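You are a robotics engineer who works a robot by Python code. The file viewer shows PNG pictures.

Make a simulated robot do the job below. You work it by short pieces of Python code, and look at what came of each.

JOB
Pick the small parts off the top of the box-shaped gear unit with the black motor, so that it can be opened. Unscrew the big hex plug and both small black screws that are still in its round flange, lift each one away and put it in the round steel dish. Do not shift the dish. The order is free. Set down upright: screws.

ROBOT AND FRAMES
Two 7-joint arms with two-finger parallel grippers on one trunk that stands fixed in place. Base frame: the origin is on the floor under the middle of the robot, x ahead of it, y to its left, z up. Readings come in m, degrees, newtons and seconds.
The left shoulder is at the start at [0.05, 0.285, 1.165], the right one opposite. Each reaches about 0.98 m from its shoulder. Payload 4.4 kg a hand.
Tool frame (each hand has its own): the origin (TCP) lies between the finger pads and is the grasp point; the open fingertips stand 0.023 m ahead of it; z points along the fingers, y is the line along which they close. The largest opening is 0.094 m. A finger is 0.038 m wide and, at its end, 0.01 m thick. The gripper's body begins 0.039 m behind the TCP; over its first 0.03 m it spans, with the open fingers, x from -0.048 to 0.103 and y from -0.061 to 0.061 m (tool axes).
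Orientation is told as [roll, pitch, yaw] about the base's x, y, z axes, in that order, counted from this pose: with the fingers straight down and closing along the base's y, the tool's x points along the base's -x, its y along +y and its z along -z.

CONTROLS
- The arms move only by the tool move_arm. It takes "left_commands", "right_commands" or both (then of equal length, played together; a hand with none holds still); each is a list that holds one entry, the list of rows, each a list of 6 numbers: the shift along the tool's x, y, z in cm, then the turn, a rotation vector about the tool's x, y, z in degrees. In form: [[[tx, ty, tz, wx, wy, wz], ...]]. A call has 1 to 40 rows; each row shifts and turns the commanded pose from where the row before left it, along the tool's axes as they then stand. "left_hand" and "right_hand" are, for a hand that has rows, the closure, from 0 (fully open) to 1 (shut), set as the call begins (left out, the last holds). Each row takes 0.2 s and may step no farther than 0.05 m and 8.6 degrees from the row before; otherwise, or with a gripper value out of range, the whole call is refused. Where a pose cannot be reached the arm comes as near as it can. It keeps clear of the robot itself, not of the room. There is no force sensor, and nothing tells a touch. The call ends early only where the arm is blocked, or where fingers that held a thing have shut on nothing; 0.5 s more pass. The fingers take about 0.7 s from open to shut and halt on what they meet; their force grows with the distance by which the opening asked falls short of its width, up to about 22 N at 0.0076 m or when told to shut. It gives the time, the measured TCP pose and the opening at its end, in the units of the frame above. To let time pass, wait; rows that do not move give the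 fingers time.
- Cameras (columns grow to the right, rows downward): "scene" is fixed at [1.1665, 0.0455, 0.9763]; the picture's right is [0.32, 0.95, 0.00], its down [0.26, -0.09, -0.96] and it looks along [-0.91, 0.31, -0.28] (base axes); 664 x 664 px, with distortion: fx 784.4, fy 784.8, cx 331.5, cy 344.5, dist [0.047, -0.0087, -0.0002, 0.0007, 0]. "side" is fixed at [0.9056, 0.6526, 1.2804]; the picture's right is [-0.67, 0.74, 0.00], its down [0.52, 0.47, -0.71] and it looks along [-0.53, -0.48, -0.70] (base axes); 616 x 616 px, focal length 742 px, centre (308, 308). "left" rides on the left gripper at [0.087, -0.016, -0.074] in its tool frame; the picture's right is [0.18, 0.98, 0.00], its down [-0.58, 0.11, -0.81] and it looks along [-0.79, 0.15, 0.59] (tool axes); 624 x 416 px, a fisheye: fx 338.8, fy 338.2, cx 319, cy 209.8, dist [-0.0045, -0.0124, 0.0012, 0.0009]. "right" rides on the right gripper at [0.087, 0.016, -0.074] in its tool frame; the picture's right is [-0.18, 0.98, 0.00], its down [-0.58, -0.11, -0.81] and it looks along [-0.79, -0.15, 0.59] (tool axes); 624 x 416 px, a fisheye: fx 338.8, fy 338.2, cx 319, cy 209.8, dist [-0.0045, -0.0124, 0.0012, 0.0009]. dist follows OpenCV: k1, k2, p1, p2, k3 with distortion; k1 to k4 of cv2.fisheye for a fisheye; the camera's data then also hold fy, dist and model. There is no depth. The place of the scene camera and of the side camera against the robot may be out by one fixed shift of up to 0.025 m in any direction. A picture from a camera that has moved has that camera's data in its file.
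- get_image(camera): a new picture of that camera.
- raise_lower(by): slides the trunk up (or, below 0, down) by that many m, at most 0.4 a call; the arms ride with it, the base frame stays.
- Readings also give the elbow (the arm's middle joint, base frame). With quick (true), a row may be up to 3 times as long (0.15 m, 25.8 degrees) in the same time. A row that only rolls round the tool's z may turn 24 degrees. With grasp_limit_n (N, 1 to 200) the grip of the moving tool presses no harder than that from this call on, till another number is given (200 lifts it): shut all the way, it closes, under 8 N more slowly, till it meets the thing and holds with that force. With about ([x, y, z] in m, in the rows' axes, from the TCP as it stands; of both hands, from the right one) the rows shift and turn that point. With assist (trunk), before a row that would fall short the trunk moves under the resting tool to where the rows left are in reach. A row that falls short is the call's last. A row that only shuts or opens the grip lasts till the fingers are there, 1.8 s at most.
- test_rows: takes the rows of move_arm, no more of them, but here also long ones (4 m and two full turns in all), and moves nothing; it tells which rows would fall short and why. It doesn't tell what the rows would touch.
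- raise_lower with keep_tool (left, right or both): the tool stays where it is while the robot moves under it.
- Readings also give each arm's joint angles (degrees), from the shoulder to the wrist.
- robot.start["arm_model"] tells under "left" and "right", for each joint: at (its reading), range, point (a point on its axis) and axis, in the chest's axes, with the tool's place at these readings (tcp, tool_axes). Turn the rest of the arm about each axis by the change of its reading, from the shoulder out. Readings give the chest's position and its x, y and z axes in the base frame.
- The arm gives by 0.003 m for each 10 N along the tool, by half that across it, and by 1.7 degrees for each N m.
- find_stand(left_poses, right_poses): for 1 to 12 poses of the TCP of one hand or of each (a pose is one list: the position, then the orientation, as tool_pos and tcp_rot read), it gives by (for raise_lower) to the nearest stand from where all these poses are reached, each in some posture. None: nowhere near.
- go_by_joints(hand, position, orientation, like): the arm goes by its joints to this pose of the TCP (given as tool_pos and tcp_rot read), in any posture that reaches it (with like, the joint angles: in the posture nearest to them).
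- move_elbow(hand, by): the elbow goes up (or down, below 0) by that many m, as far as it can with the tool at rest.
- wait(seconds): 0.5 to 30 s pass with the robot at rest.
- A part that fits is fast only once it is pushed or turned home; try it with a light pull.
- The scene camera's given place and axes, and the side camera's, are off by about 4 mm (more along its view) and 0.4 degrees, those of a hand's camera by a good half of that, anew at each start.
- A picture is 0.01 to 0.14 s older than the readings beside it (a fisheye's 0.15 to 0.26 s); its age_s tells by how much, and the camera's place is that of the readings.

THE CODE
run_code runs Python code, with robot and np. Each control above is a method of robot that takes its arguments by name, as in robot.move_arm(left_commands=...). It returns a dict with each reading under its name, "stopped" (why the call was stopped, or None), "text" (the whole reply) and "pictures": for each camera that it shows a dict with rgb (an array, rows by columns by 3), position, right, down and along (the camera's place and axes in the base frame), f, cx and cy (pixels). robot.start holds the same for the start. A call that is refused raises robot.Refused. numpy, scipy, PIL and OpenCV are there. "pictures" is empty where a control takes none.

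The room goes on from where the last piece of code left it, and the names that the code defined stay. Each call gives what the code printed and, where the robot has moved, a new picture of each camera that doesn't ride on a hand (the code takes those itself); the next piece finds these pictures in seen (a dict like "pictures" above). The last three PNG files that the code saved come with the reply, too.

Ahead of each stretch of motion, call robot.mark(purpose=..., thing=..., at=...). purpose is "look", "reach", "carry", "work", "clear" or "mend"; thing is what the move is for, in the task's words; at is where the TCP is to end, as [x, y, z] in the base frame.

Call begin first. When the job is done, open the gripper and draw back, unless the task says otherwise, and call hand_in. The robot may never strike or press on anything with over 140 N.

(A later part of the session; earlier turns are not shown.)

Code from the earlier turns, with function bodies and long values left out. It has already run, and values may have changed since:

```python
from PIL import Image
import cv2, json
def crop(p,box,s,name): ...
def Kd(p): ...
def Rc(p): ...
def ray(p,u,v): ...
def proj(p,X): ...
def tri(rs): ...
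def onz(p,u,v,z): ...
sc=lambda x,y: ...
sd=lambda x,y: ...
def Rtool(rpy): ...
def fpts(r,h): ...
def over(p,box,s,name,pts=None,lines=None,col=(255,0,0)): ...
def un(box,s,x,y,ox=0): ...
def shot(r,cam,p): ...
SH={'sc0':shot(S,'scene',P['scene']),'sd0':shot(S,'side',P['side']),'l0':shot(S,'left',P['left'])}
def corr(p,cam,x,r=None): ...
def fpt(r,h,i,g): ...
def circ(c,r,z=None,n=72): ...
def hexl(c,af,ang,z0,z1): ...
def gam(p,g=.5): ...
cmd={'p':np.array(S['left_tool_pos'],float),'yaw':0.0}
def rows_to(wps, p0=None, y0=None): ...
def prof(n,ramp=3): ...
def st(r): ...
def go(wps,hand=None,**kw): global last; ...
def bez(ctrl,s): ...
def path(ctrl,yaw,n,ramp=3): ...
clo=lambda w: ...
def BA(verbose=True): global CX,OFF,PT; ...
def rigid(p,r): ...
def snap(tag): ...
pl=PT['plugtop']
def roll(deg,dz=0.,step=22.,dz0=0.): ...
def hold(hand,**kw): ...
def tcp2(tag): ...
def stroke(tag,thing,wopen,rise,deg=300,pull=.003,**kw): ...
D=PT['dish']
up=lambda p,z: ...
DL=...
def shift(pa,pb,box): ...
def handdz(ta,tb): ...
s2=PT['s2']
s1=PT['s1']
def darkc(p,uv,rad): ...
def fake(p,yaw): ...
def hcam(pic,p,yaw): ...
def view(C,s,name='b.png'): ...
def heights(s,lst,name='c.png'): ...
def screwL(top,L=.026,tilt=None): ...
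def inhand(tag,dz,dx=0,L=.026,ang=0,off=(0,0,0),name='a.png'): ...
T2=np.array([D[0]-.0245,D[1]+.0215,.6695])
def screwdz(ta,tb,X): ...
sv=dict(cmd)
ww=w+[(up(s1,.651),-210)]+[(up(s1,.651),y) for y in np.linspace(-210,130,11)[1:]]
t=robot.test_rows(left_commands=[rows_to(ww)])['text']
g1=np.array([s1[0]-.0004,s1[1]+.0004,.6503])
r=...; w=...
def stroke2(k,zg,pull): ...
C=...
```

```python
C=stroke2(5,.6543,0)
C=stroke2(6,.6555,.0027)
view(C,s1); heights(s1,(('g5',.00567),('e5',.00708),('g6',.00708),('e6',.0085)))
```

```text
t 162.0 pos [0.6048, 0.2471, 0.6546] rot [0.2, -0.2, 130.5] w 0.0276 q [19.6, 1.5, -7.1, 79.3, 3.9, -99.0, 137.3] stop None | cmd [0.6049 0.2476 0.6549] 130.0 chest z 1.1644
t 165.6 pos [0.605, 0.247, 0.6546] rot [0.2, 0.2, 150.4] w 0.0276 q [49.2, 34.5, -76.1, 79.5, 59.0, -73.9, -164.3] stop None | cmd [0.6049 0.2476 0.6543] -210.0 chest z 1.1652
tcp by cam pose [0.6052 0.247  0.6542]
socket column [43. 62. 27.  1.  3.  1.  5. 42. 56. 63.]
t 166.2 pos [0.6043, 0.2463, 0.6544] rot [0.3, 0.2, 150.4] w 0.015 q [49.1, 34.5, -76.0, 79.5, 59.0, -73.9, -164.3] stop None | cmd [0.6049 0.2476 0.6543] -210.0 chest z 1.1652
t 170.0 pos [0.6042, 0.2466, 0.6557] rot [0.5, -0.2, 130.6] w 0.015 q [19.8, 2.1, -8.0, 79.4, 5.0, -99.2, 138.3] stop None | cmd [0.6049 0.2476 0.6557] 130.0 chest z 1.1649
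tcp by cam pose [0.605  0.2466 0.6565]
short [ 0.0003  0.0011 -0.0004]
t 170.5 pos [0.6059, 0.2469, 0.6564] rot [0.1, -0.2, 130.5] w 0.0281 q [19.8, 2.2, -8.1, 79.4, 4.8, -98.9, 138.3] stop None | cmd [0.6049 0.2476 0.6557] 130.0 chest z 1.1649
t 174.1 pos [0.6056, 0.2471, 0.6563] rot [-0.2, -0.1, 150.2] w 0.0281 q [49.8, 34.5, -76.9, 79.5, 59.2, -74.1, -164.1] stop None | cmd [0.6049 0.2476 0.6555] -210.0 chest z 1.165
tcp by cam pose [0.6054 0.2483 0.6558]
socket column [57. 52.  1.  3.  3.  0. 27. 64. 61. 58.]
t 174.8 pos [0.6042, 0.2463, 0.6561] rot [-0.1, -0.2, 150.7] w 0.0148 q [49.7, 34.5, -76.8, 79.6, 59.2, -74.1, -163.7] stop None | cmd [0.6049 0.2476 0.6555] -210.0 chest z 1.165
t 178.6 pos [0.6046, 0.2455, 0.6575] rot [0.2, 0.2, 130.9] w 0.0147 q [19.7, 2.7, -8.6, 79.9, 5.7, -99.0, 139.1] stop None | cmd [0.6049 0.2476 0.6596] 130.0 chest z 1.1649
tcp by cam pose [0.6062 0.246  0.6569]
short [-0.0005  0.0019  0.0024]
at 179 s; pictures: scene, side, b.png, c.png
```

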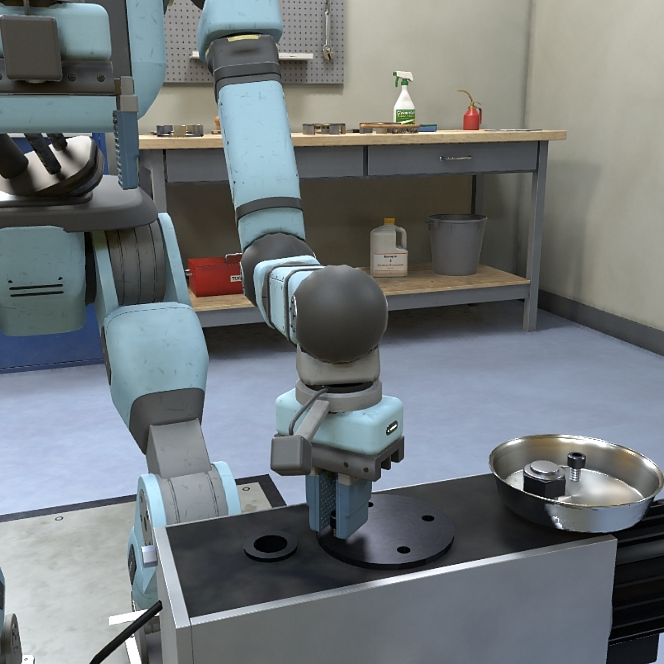

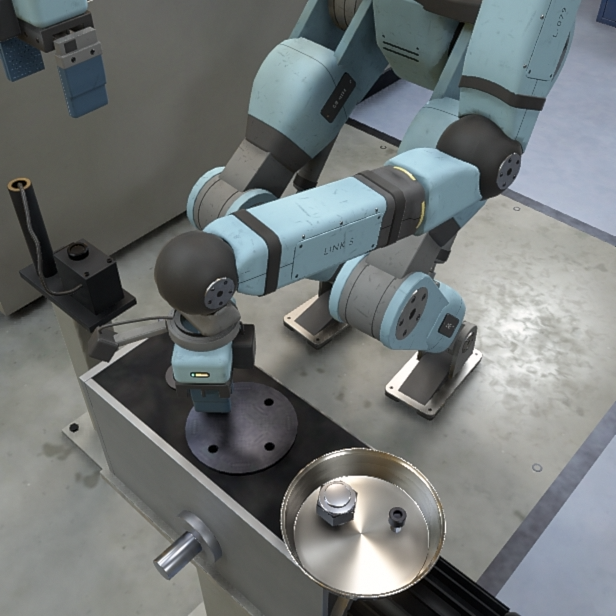

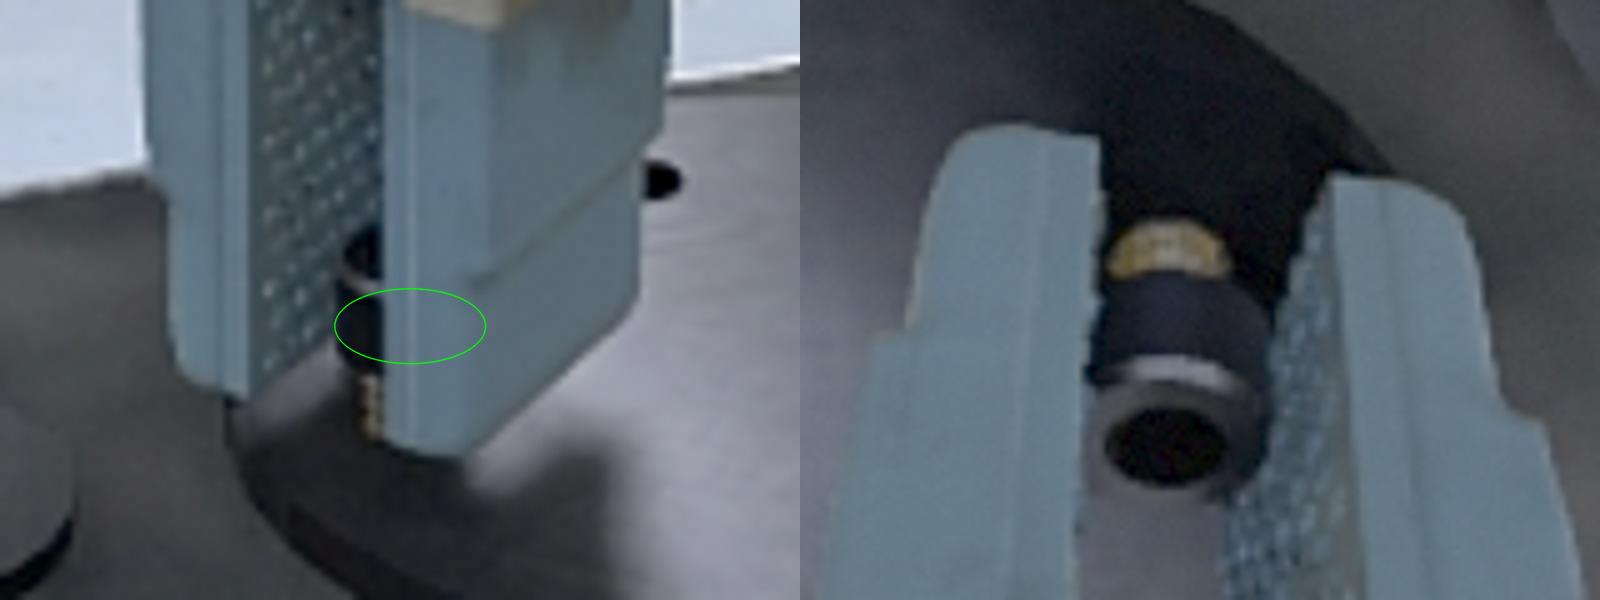

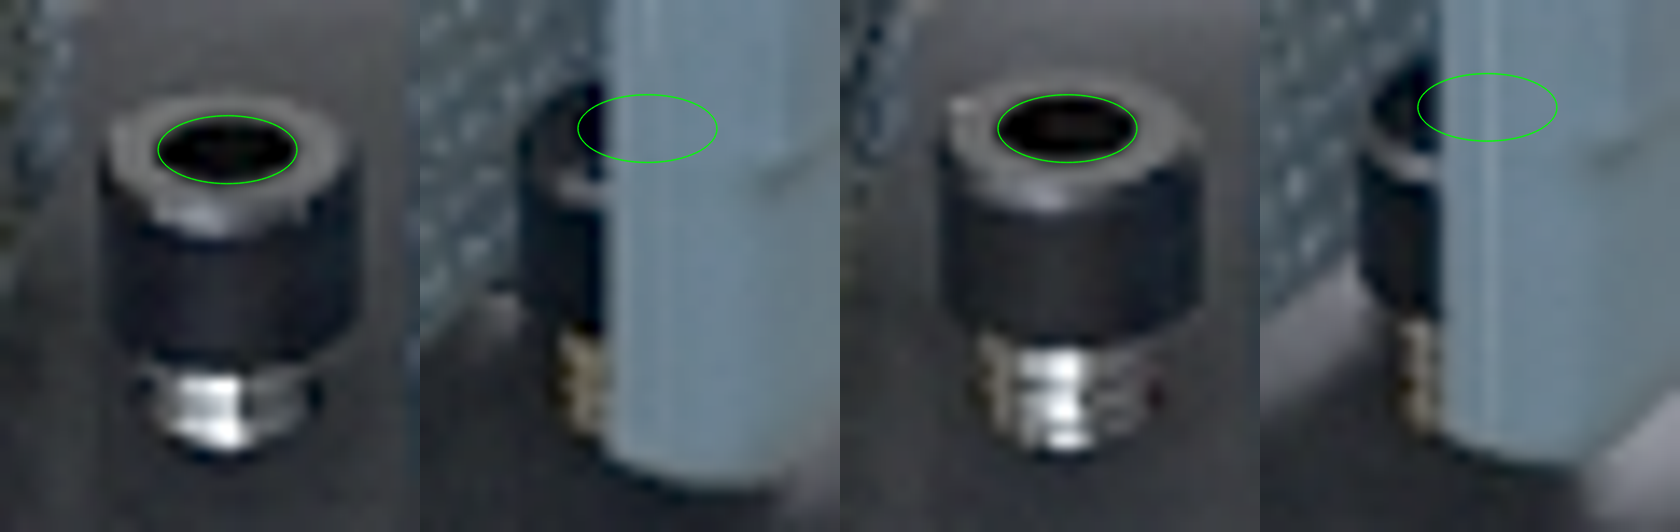

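```python
C=stroke2(7,.6567,.0028)
view(C,s1); heights(s1,(('g7',.0085),('e7',.00992)))
```

```text
t 179.1 pos [0.6047, 0.2478, 0.6595] rot [-0.3, -0.1, 130.6] w 0.0285 q [19.8, 2.8, -8.9, 80.1, 5.5, -99.2, 138.9] stop None | cmd [0.6049 0.2476 0.6596] 130.0 chest z 1.165
t 182.7 pos [0.6054, 0.2459, 0.6572] rot [-0.2, 0.0, 150.2] w 0.0285 q [49.6, 34.5, -76.5, 79.7, 58.9, -74.2, -164.2] stop None | cmd [0.6049 0.2476 0.6567] -210.0 chest z 1.1653
tcp by cam pose [0.6049 0.2473 0.6571]
socket column [53. 63. 22.  0.  1.  0.  8. 51. 62. 70.]
t 183.5 pos [0.6054, 0.2458, 0.6576] rot [-0.1, 0.0, 150.8] w 0.0149 q [49.5, 34.5, -76.4, 79.8, 58.9, -74.4, -163.6] stop None | cmd [0.6049 0.2476 0.6567] -210.0 chest z 1.1653
t 187.4 pos [0.6056, 0.2469, 0.6613] rot [0.0, -0.2, 130.8] w 0.0149 q [20.0, 3.4, -9.6, 80.2, 6.3, -99.6, 139.7] stop None | cmd [0.6049 0.2476 0.6609] 130.0 chest z 1.164
tcp by cam pose [0.6059 0.2458 0.6621]
short [-0.0008  0.0013 -0.0008]
at 187 s; pictures: scene, side, b.png, c.png
```

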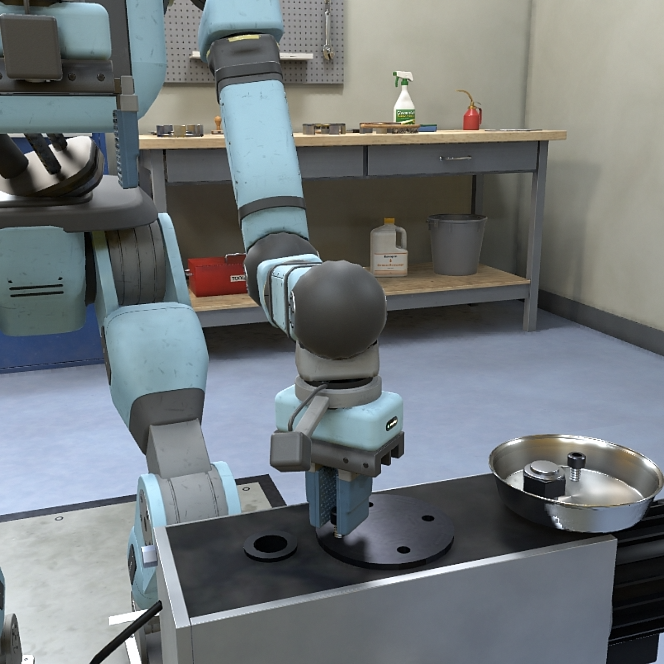

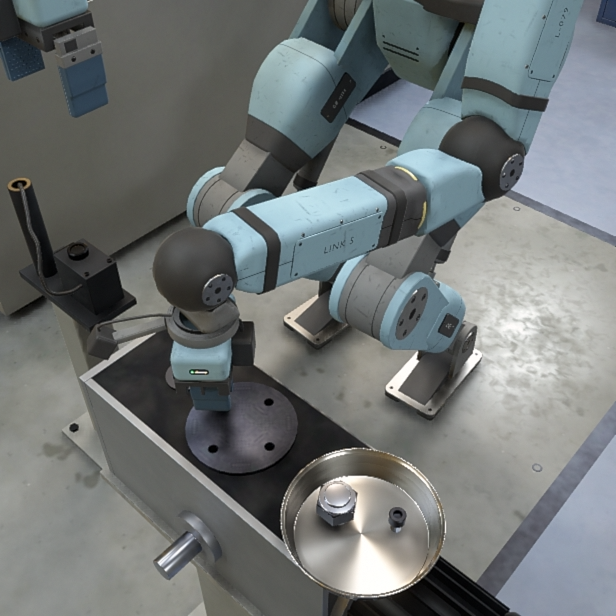

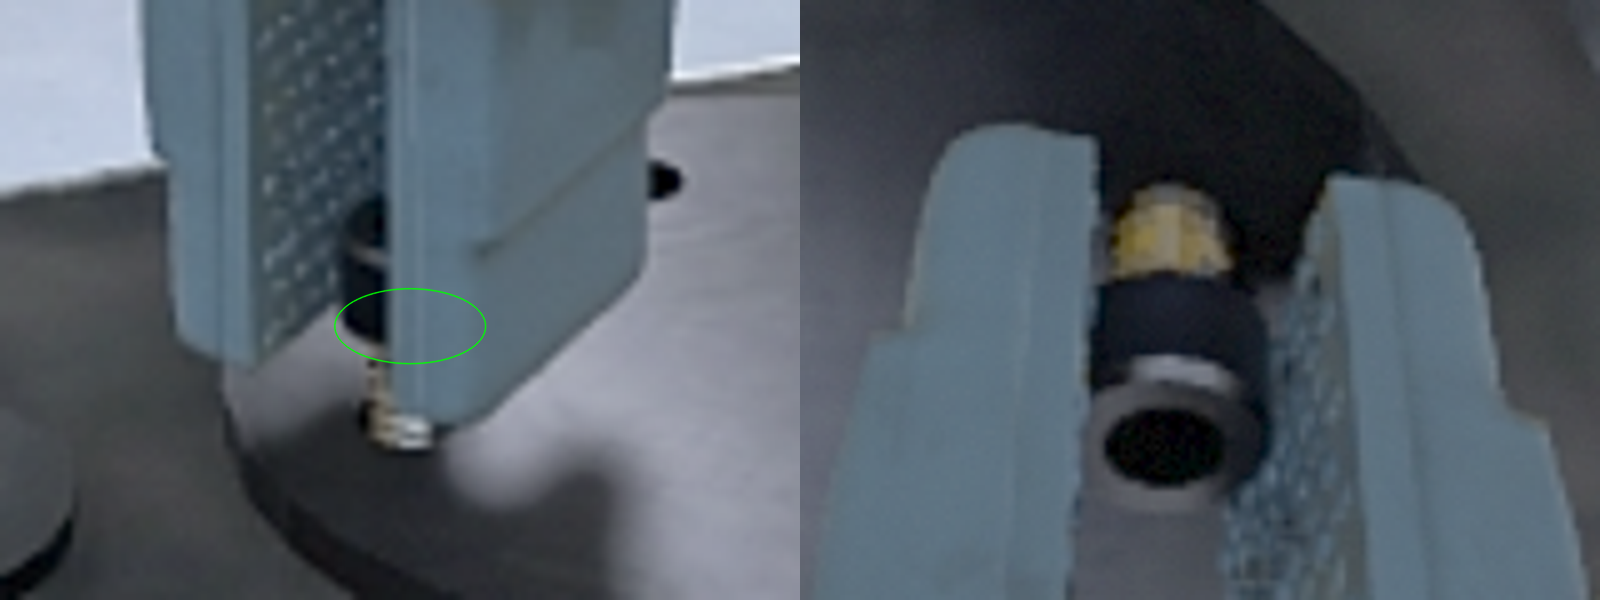

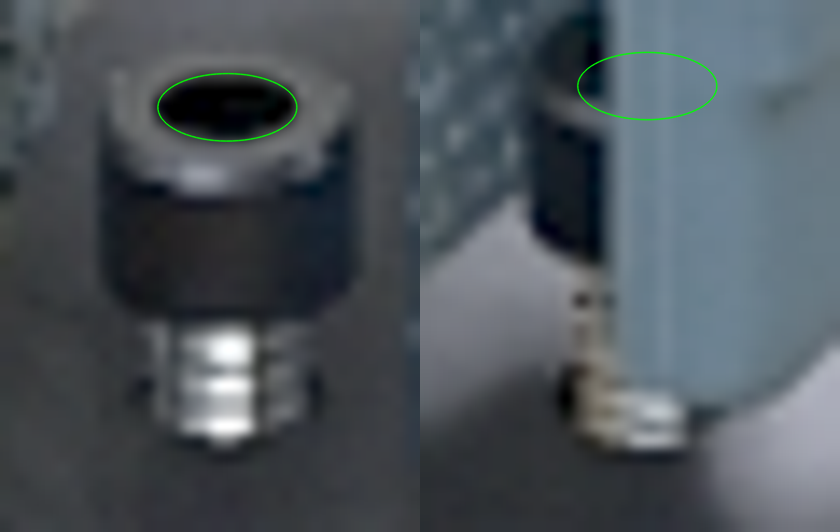

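```python
robot.mark(purpose='carry',thing='small black screw',at=up(s1,.70).tolist())
p0=cmd['p'].copy()
r=go([(p0+[0,0,d],130) for d in (.002,.006,.012,.021,.031,.039)])
C=snap('40'); print(cmd['p']-tcp2('40'))
inhand('40',.012,L=.0245)
Image.fromarray(np.hstack([over(gam(SH[k]['p'],.6),(275,100,359,190),7,None) for k in('l29','l34','l40')])).save('b.png')
a=over(C['scene'],(484,420,664,560),4,None,None,DL); b=over(C['side'],(275,455,455,595),4,None,None,DL)
Image.fromarray(np.hstack([a,b])).save('c.png')
ua=darkc(C['side'],(398,514.5),4)[0]; S2D=tri([ray(C['side'],*ua),ray(C['scene'],576.5,455.5)]); print(ua,S2D)
```

```text
t 189.1 pos [0.604, 0.2463, 0.7011] rot [0.0, -0.2, 130.5] w 0.0149 q [20.9, 3.8, -9.7, 84.8, 7.1, -104.9, 140.1] stop None | cmd [0.6049 0.2476 0.6999] 130.0 chest z 1.1638
tcp by cam pose [0.604  0.2468 0.7006]
[ 0.0009  0.0011 -0.001 ]
[397.2359 513.9199] (array([0.5961, 0.4872, 0.6586]), [0.00027561833946276523, 0.00027561833946287344])
at 189 s; pictures: scene, side, a.png, b.png, c.png
```

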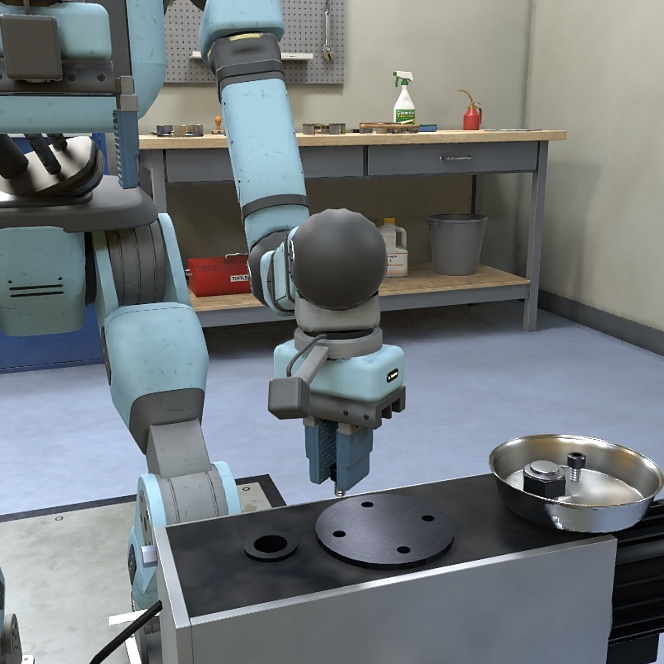

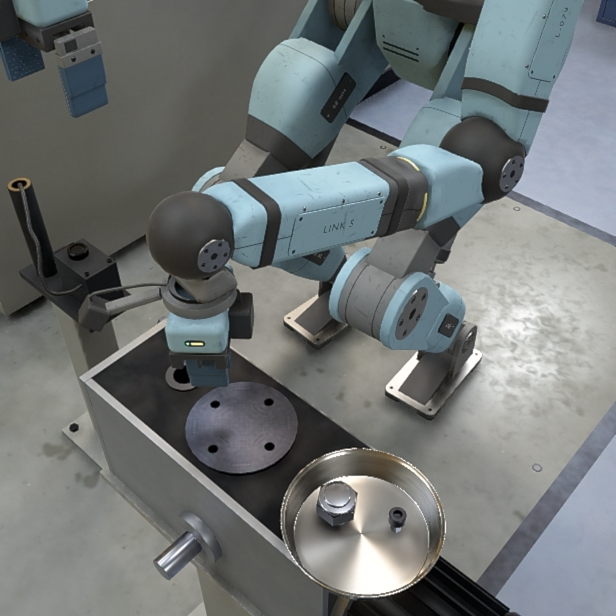

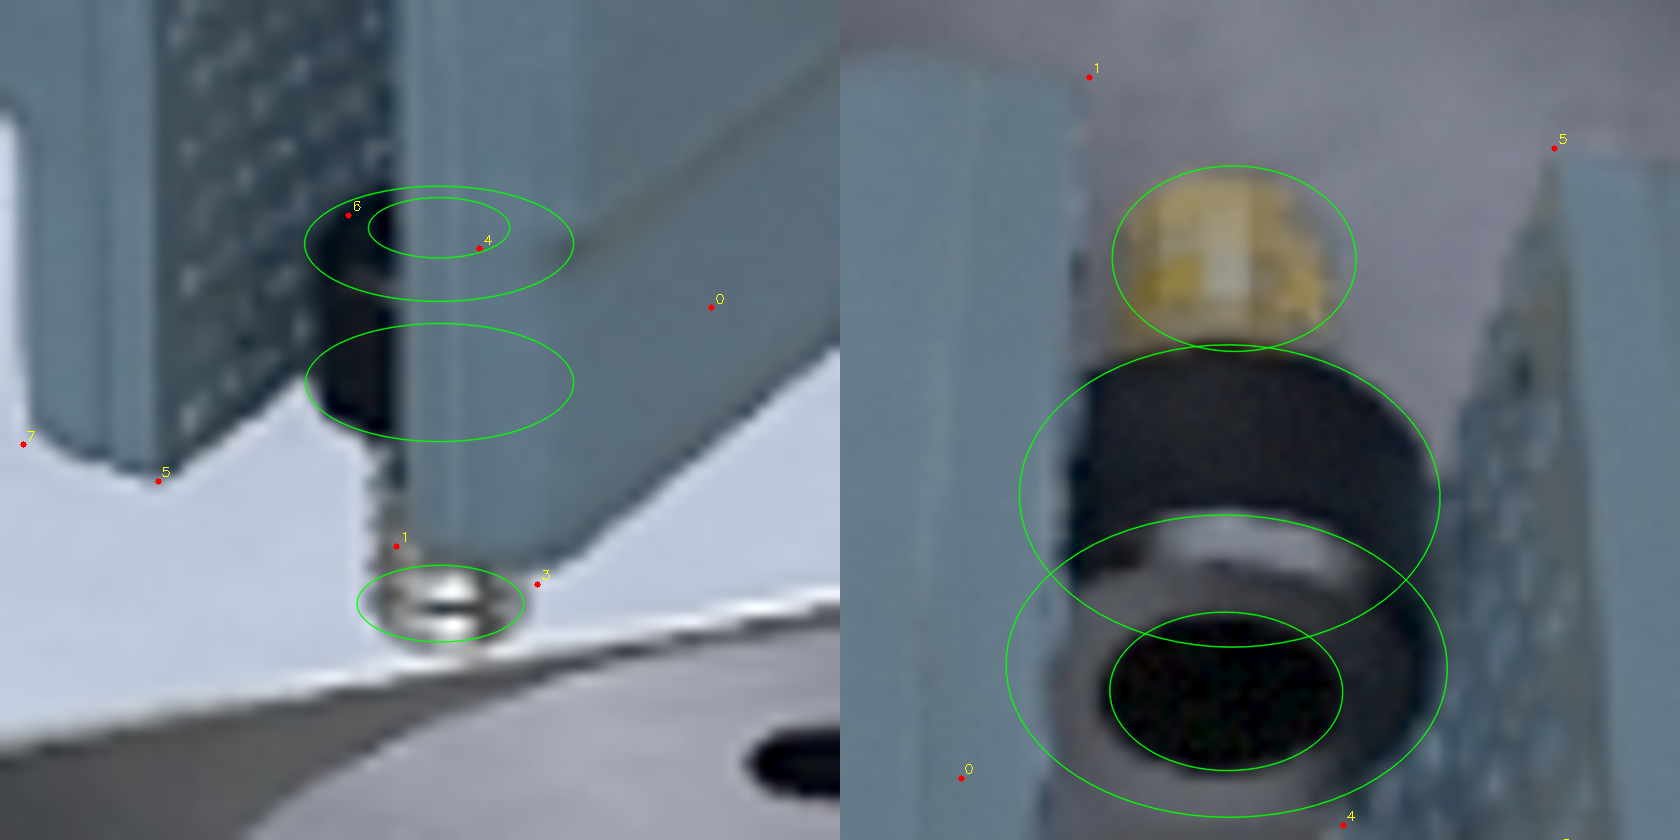

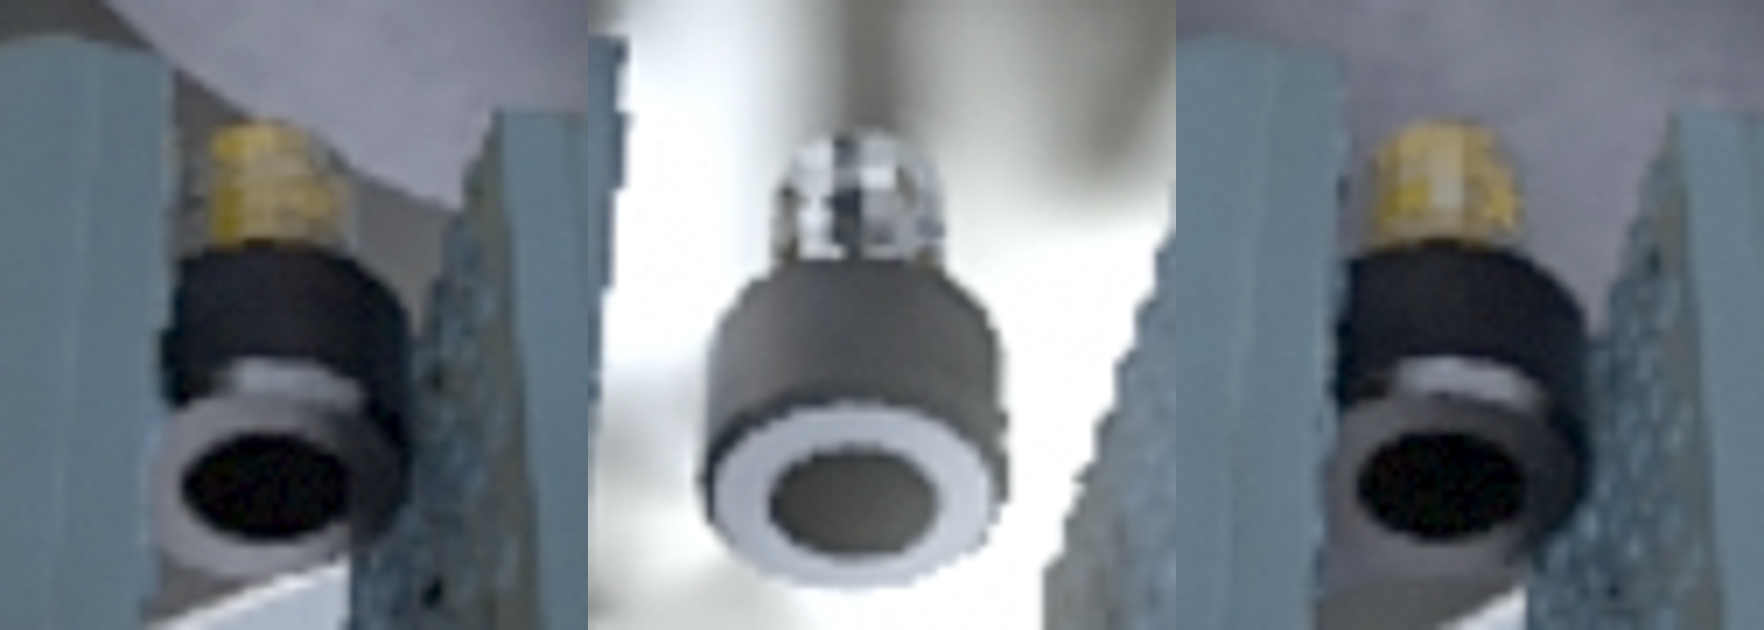

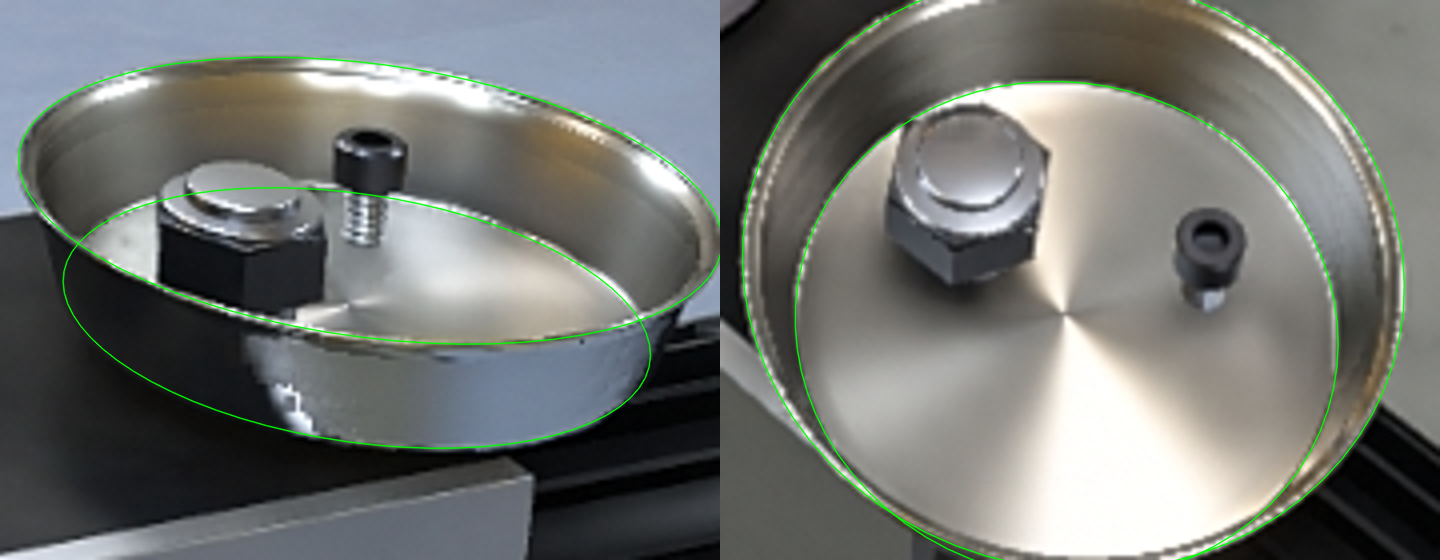

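```python
T3=np.array([D[0]+.0278,D[1]+.0185,.6705])
w=path([[.606,.265,.742],up(T3,.748),up(T3,.738),up(T3,.710)],33,16,2.3)
w+=[(up(T3,z),33) for z in(.702,.692,.683,.677,.6738,.6724)]
print(np.array([q for q,_ in w])[4:17],np.abs(np.array(rows_to(w))).max(0))
t=robot.test_rows(left_commands=[rows_to(w)])['text'];print(t)
if 'every' in t:
    robot.mark(purpose='carry',thing='small black screw',at=T3.tolist())
    r=go(w); C=snap('41'); print(cmd['p']-tcp2('41'))
    if r['stopped'] is None:
        r=go([(up(T3,z),33) for z in(.6713,.6705,.670)]); C=snap('42')
        print(cmd['p']-tcp2('42'),handdz('41','42'),'in hand',shift(SH['l41']['p'],SH['l42']['p'],(300,150,330,180)))
        inhand('42',.012,L=.0245)
    over(C['left'],(0,0,624,416),2,'b.png',np.array([D]),DL)
```

```text
[[0.6164 0.3147 0.7292]
 [0.6198 0.333  0.7323]
 [0.6232 0.3513 0.7347]
 [0.6266 0.3697 0.7365]
 [0.6301 0.3881 0.7378]
 [0.6336 0.4066 0.7385]
 [0.6372 0.4251 0.7385]
 [0.6407 0.4435 0.7376]
 [0.6442 0.4618 0.735 ]
 [0.6475 0.4788 0.7279]
 [0.6486 0.4844 0.7157]
 [0.6486 0.4846 0.71  ]
 [0.6486 0.4846 0.702 ]] [1.8756 1.1733 1.2194 0.     0.     6.8858]
every row is in reach
t 193.9 pos [0.6475, 0.4827, 0.6731] rot [0.0, 0.3, 33.4] w 0.0149 q [30.0, 31.4, -20.9, 65.7, 37.1, -88.7, 37.1] stop None | cmd [0.6486 0.4846 0.6724] 33.0 chest z 1.1638
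tcp by cam pose [0.6457 0.4831 0.6723]
[ 0.002   0.0016 -0.0003]
t 194.6 pos [0.6458, 0.4837, 0.6711] rot [-0.1, 0.3, 33.4] w 0.0149 q [30.0, 31.4, -20.9, 65.6, 37.1, -88.6, 37.0] stop None | cmd [0.6486 0.4846 0.67  ] 33.0 chest z 1.1638
tcp by cam pose [0.6455 0.4837 0.6718]
[ 0.0029  0.0008 -0.0015] ('px', array([-0.2714,  0.5818], dtype=float32), 'dz mm', -0.54, 0.998) in hand (array([ 0.0382, -0.0109], dtype=float32), 0.9990980273301703)
at 195 s; pictures: scene, side, a.png, b.png
```

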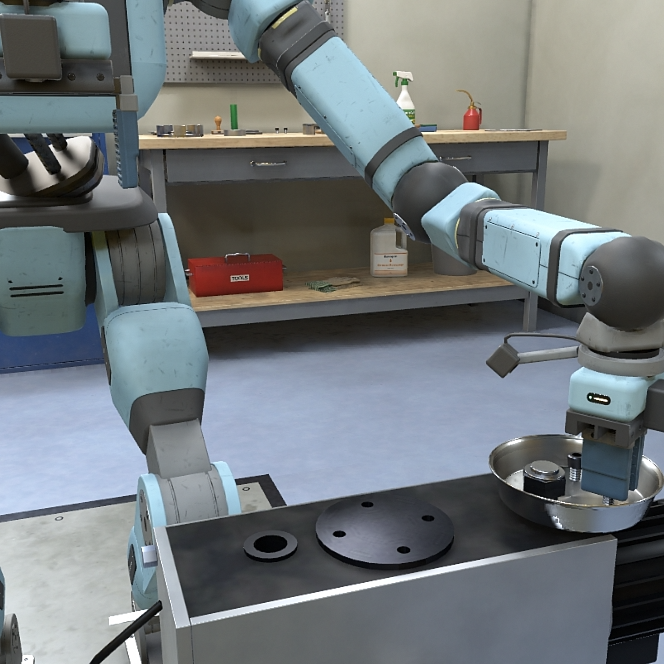

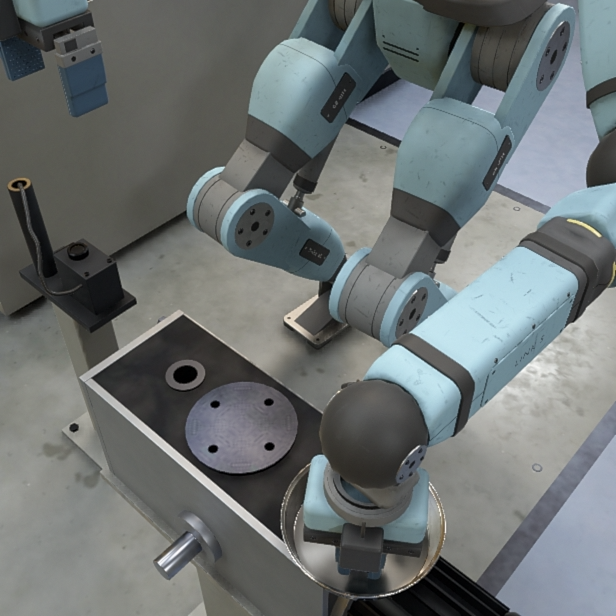

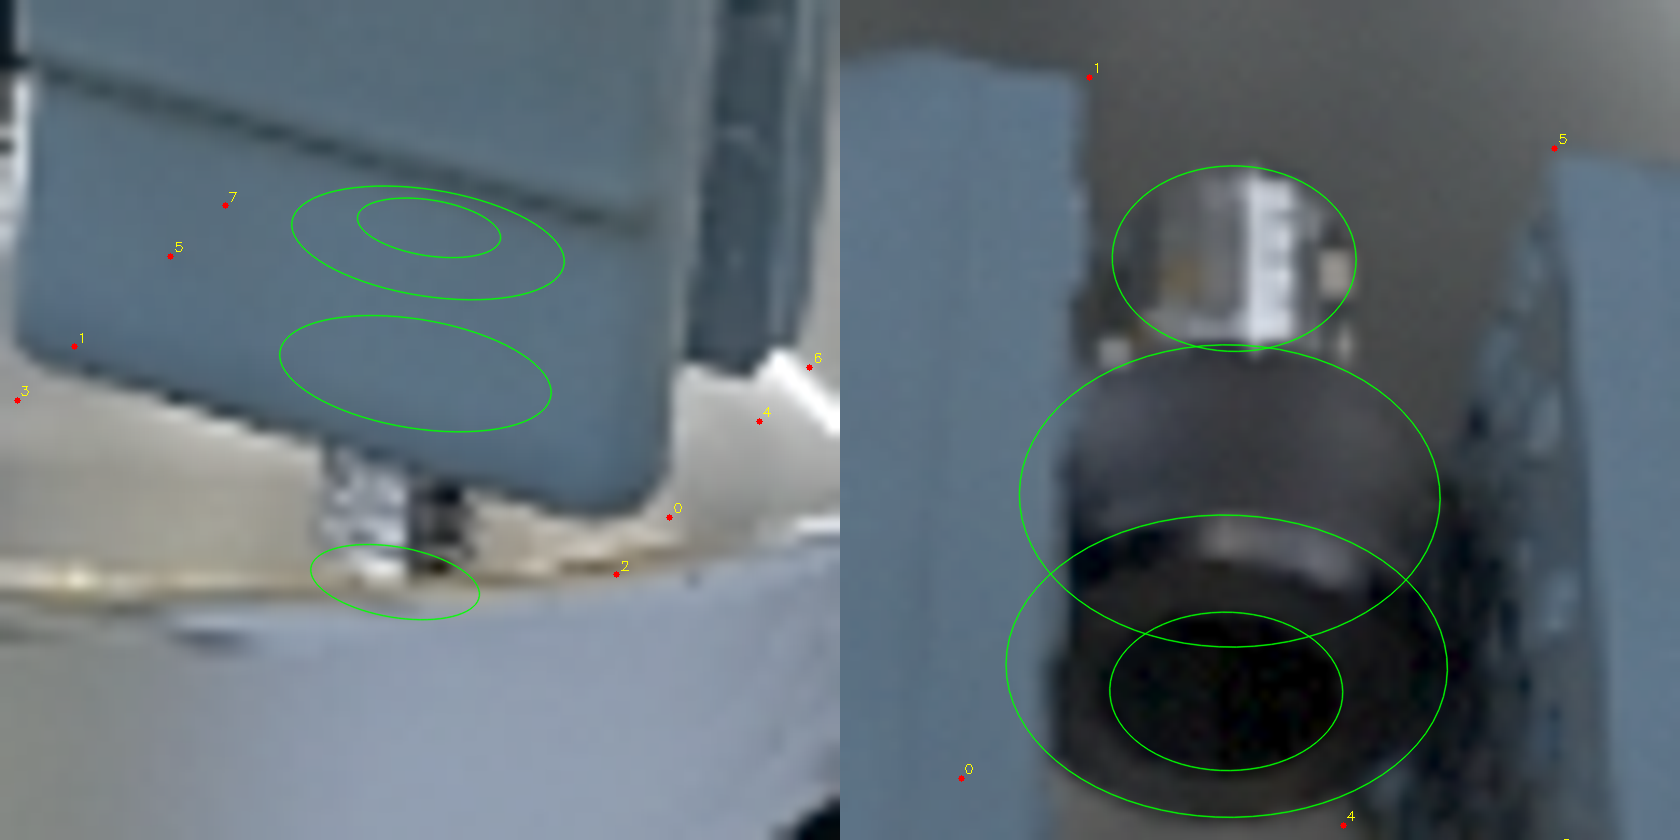

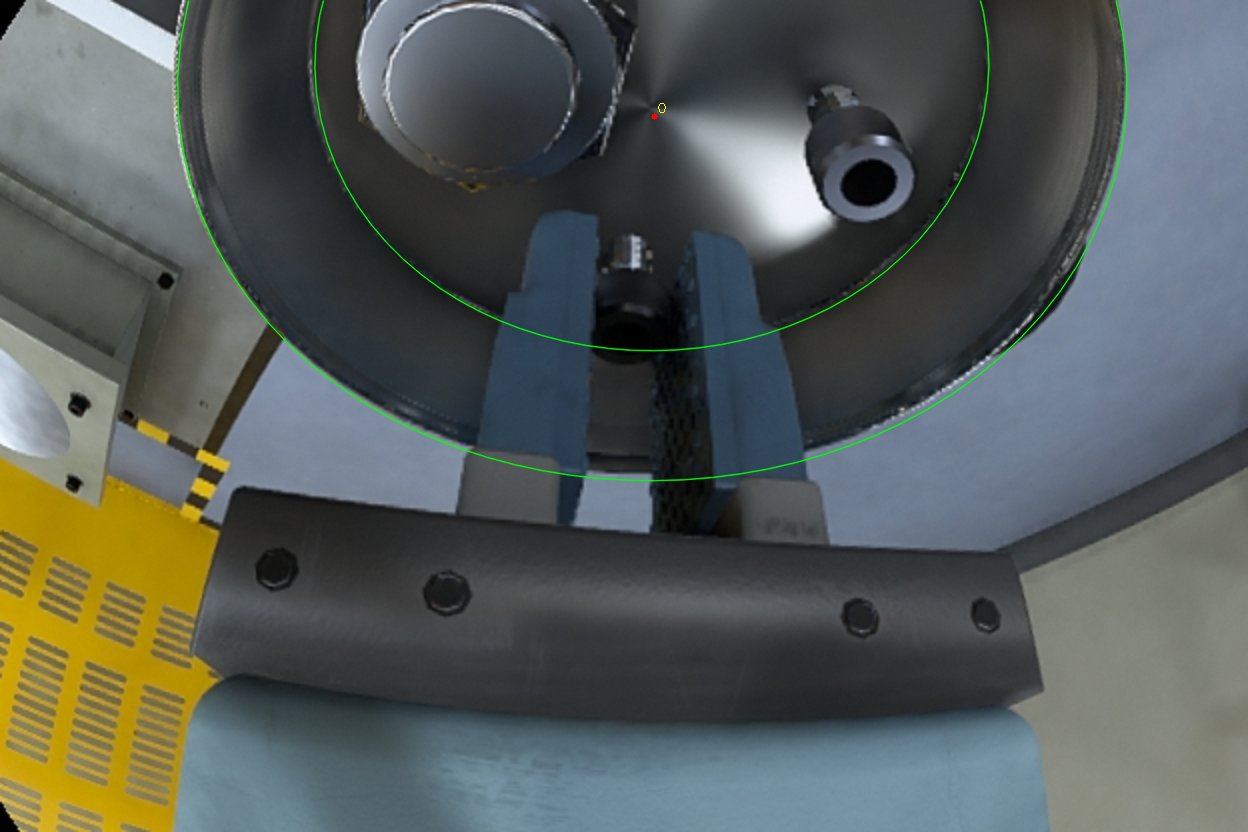

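```python
robot.mark(purpose='clear',thing='small black screw',at=up(T3,.72).tolist())
r=go([(up(T3,z),33) for z in(.6707,.6712)]); C=snap('43'); print(handdz('42','43'))
r=hold(clo(.028)); C=snap('44')
inhand('44',.0115,L=.0245)
over(gam(C['left'],.7),(0,0,624,416),2,'b.png');
```

```text
t 195.2 pos [0.6454, 0.4837, 0.6723] rot [0.0, 0.3, 33.4] w 0.0149 q [29.9, 31.4, -21.0, 65.8, 37.0, -88.7, 37.2] stop None | cmd [0.6486 0.4846 0.6712] 33.0 chest z 1.1638
tcp by cam pose [0.6459 0.4833 0.6725]
('px', array([-1.2493, -0.0181], dtype=float32), 'dz mm', 0.02, 0.999)
t 196.0 pos [0.6454, 0.4837, 0.6722] rot [-0.1, 0.3, 33.4] w 0.0281 q [29.9, 31.4, -20.9, 65.8, 37.1, -88.7, 37.1] stop None | cmd [0.6486 0.4846 0.6712] 33.0 chest z 1.1638
tcp by cam pose [0.6459 0.4832 0.6724]
at 196 s; pictures: scene, side, a.png, b.png
```

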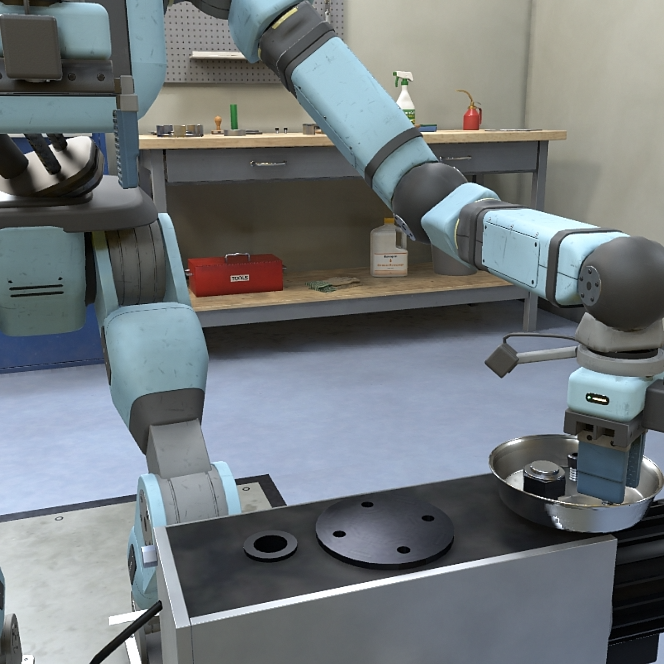

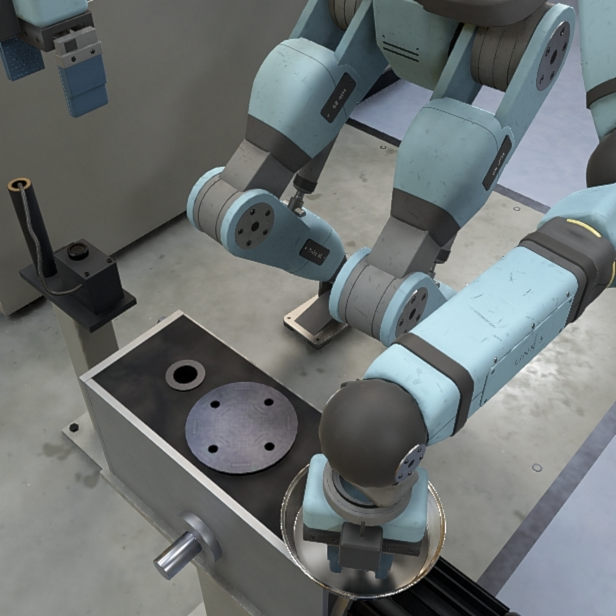

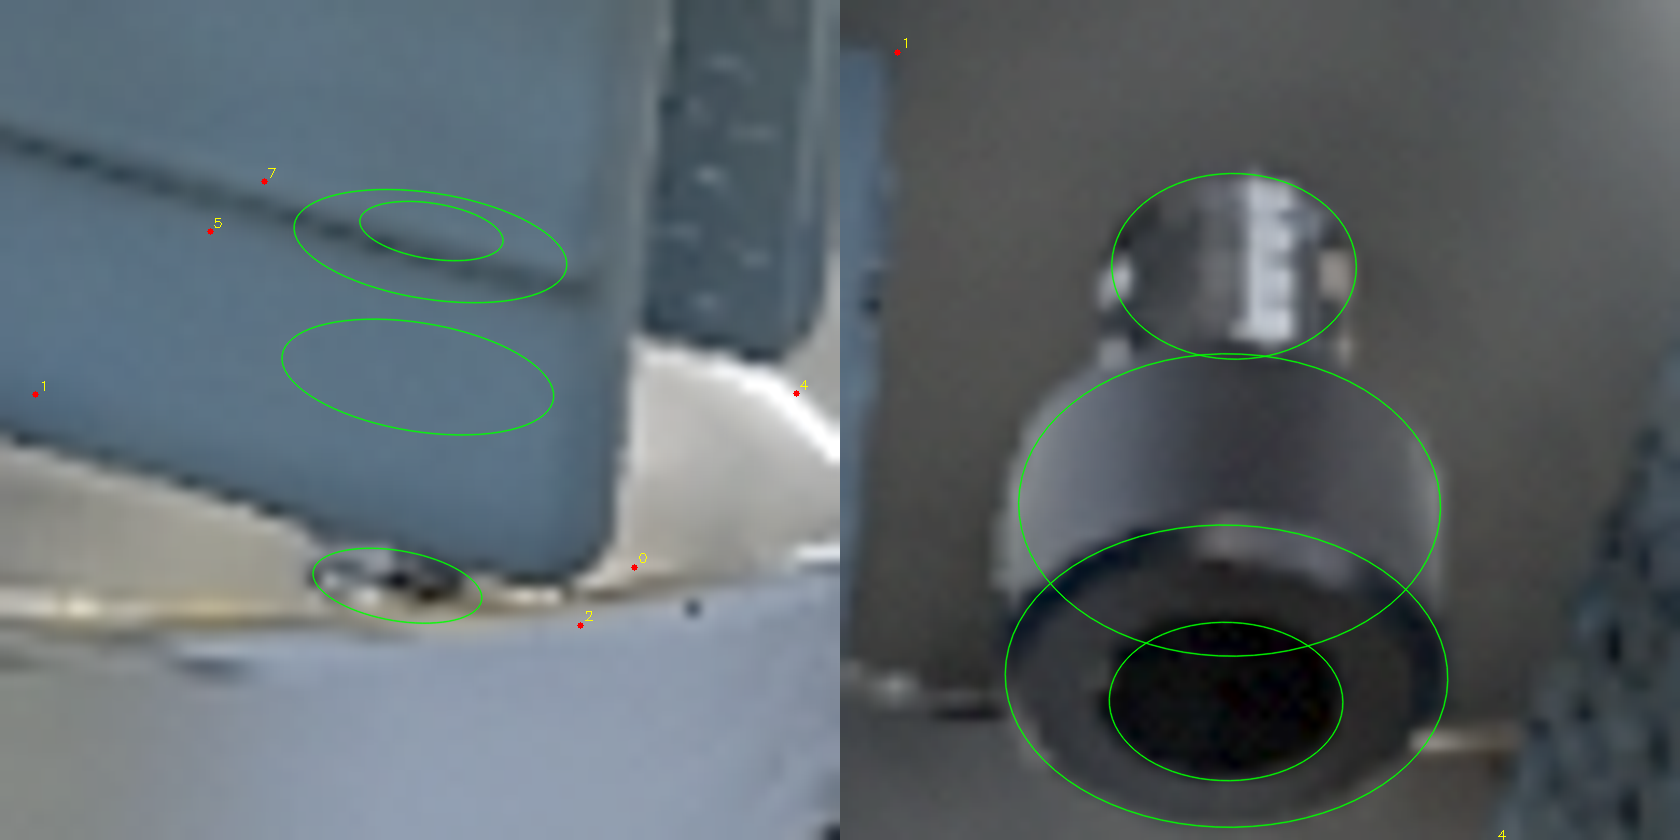

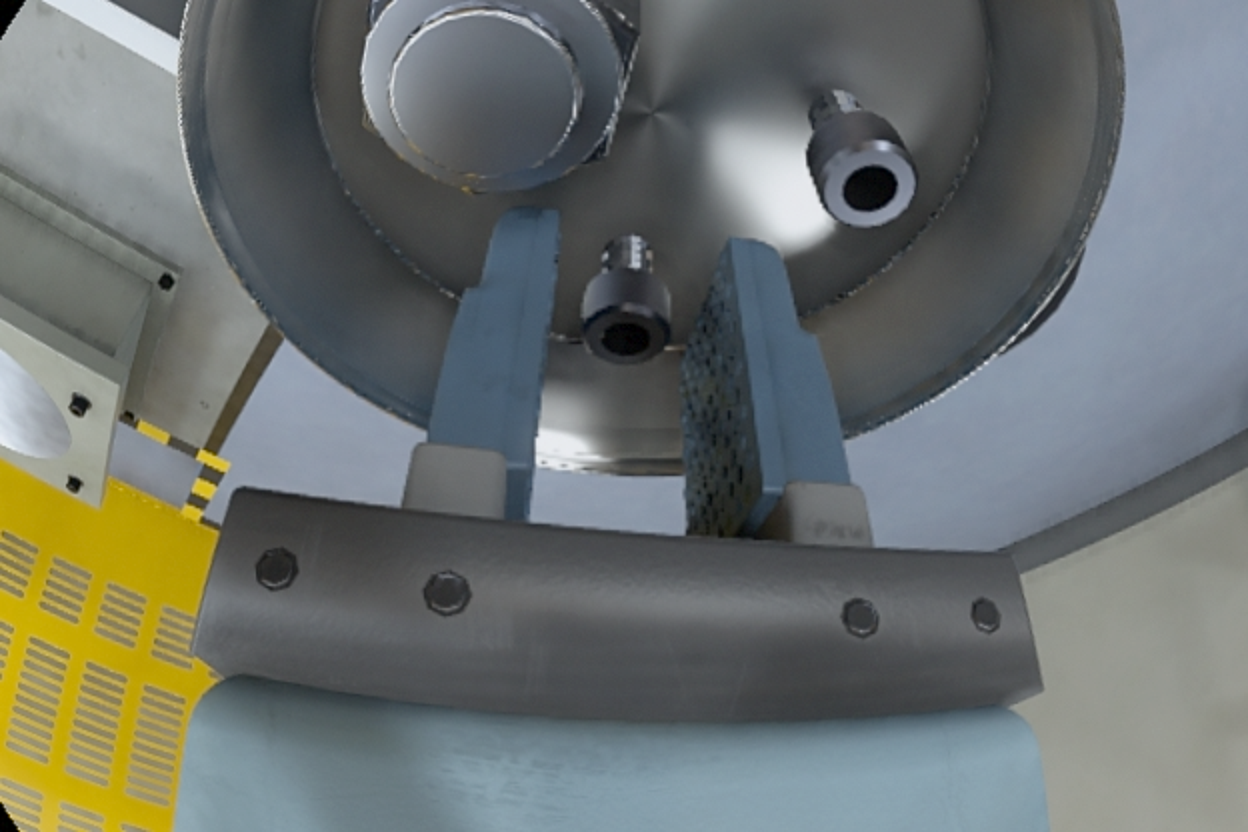

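```python
E=np.array([.47,.47,.84])
robot.mark(purpose='clear',thing='small black screw',at=E.tolist())
r=go([(up(T3,z),33) for z in(.674,.680,.690,.703,.718)])
w=path([up(T3,.79),E],0,9,2)
t=robot.test_rows(left_commands=[rows_to(w)])['text'];print(t)
r=go(w,0.0); C=snap('45')
a=over(C['scene'],(484,420,664,560),5,None,None,DL); b=over(C['side'],(275,455,455,595),5,None,np.array([D]),DL)
Image.fromarray(np.hstack([a,b])).save('a.png')
for n,X in(('screw A',up(T2,.6586)),('screw B',up(T3,.6586)-[.002,.001,0])):
    ua=darkc(C['side'],proj(C['side'],X)[0],4)[0]; print(n,onz(C['side'],*ua,.6586),proj(C['scene'],onz(C['side'],*ua,.6586)))
```

```text
t 197.5 pos [0.6465, 0.4841, 0.7176] rot [-0.1, 0.3, 33.4] w 0.0281 q [30.8, 33.6, -20.7, 71.2, 39.0, -93.8, 39.1] stop None | cmd [0.6486 0.4846 0.718 ] 33.0 chest z 1.1638
every row is in reach
t 199.8 pos [0.467, 0.4666, 0.8409] rot [0.2, 0.2, 0.7] w 0.094 q [9.9, 56.7, -13.8, 113.4, 58.8, -101.0, 28.1] stop None | cmd [0.47 0.47 0.84] 0.0 chest z 1.1654
tcp by cam pose [0.467  0.4661 0.8409]
screw A [0.5958 0.487  0.6586] [[576.0131 455.2004]]
screw B [0.6465 0.4842 0.6586] [[608.3115 478.1875]]
at 200 s; pictures: scene, side, a.png
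```

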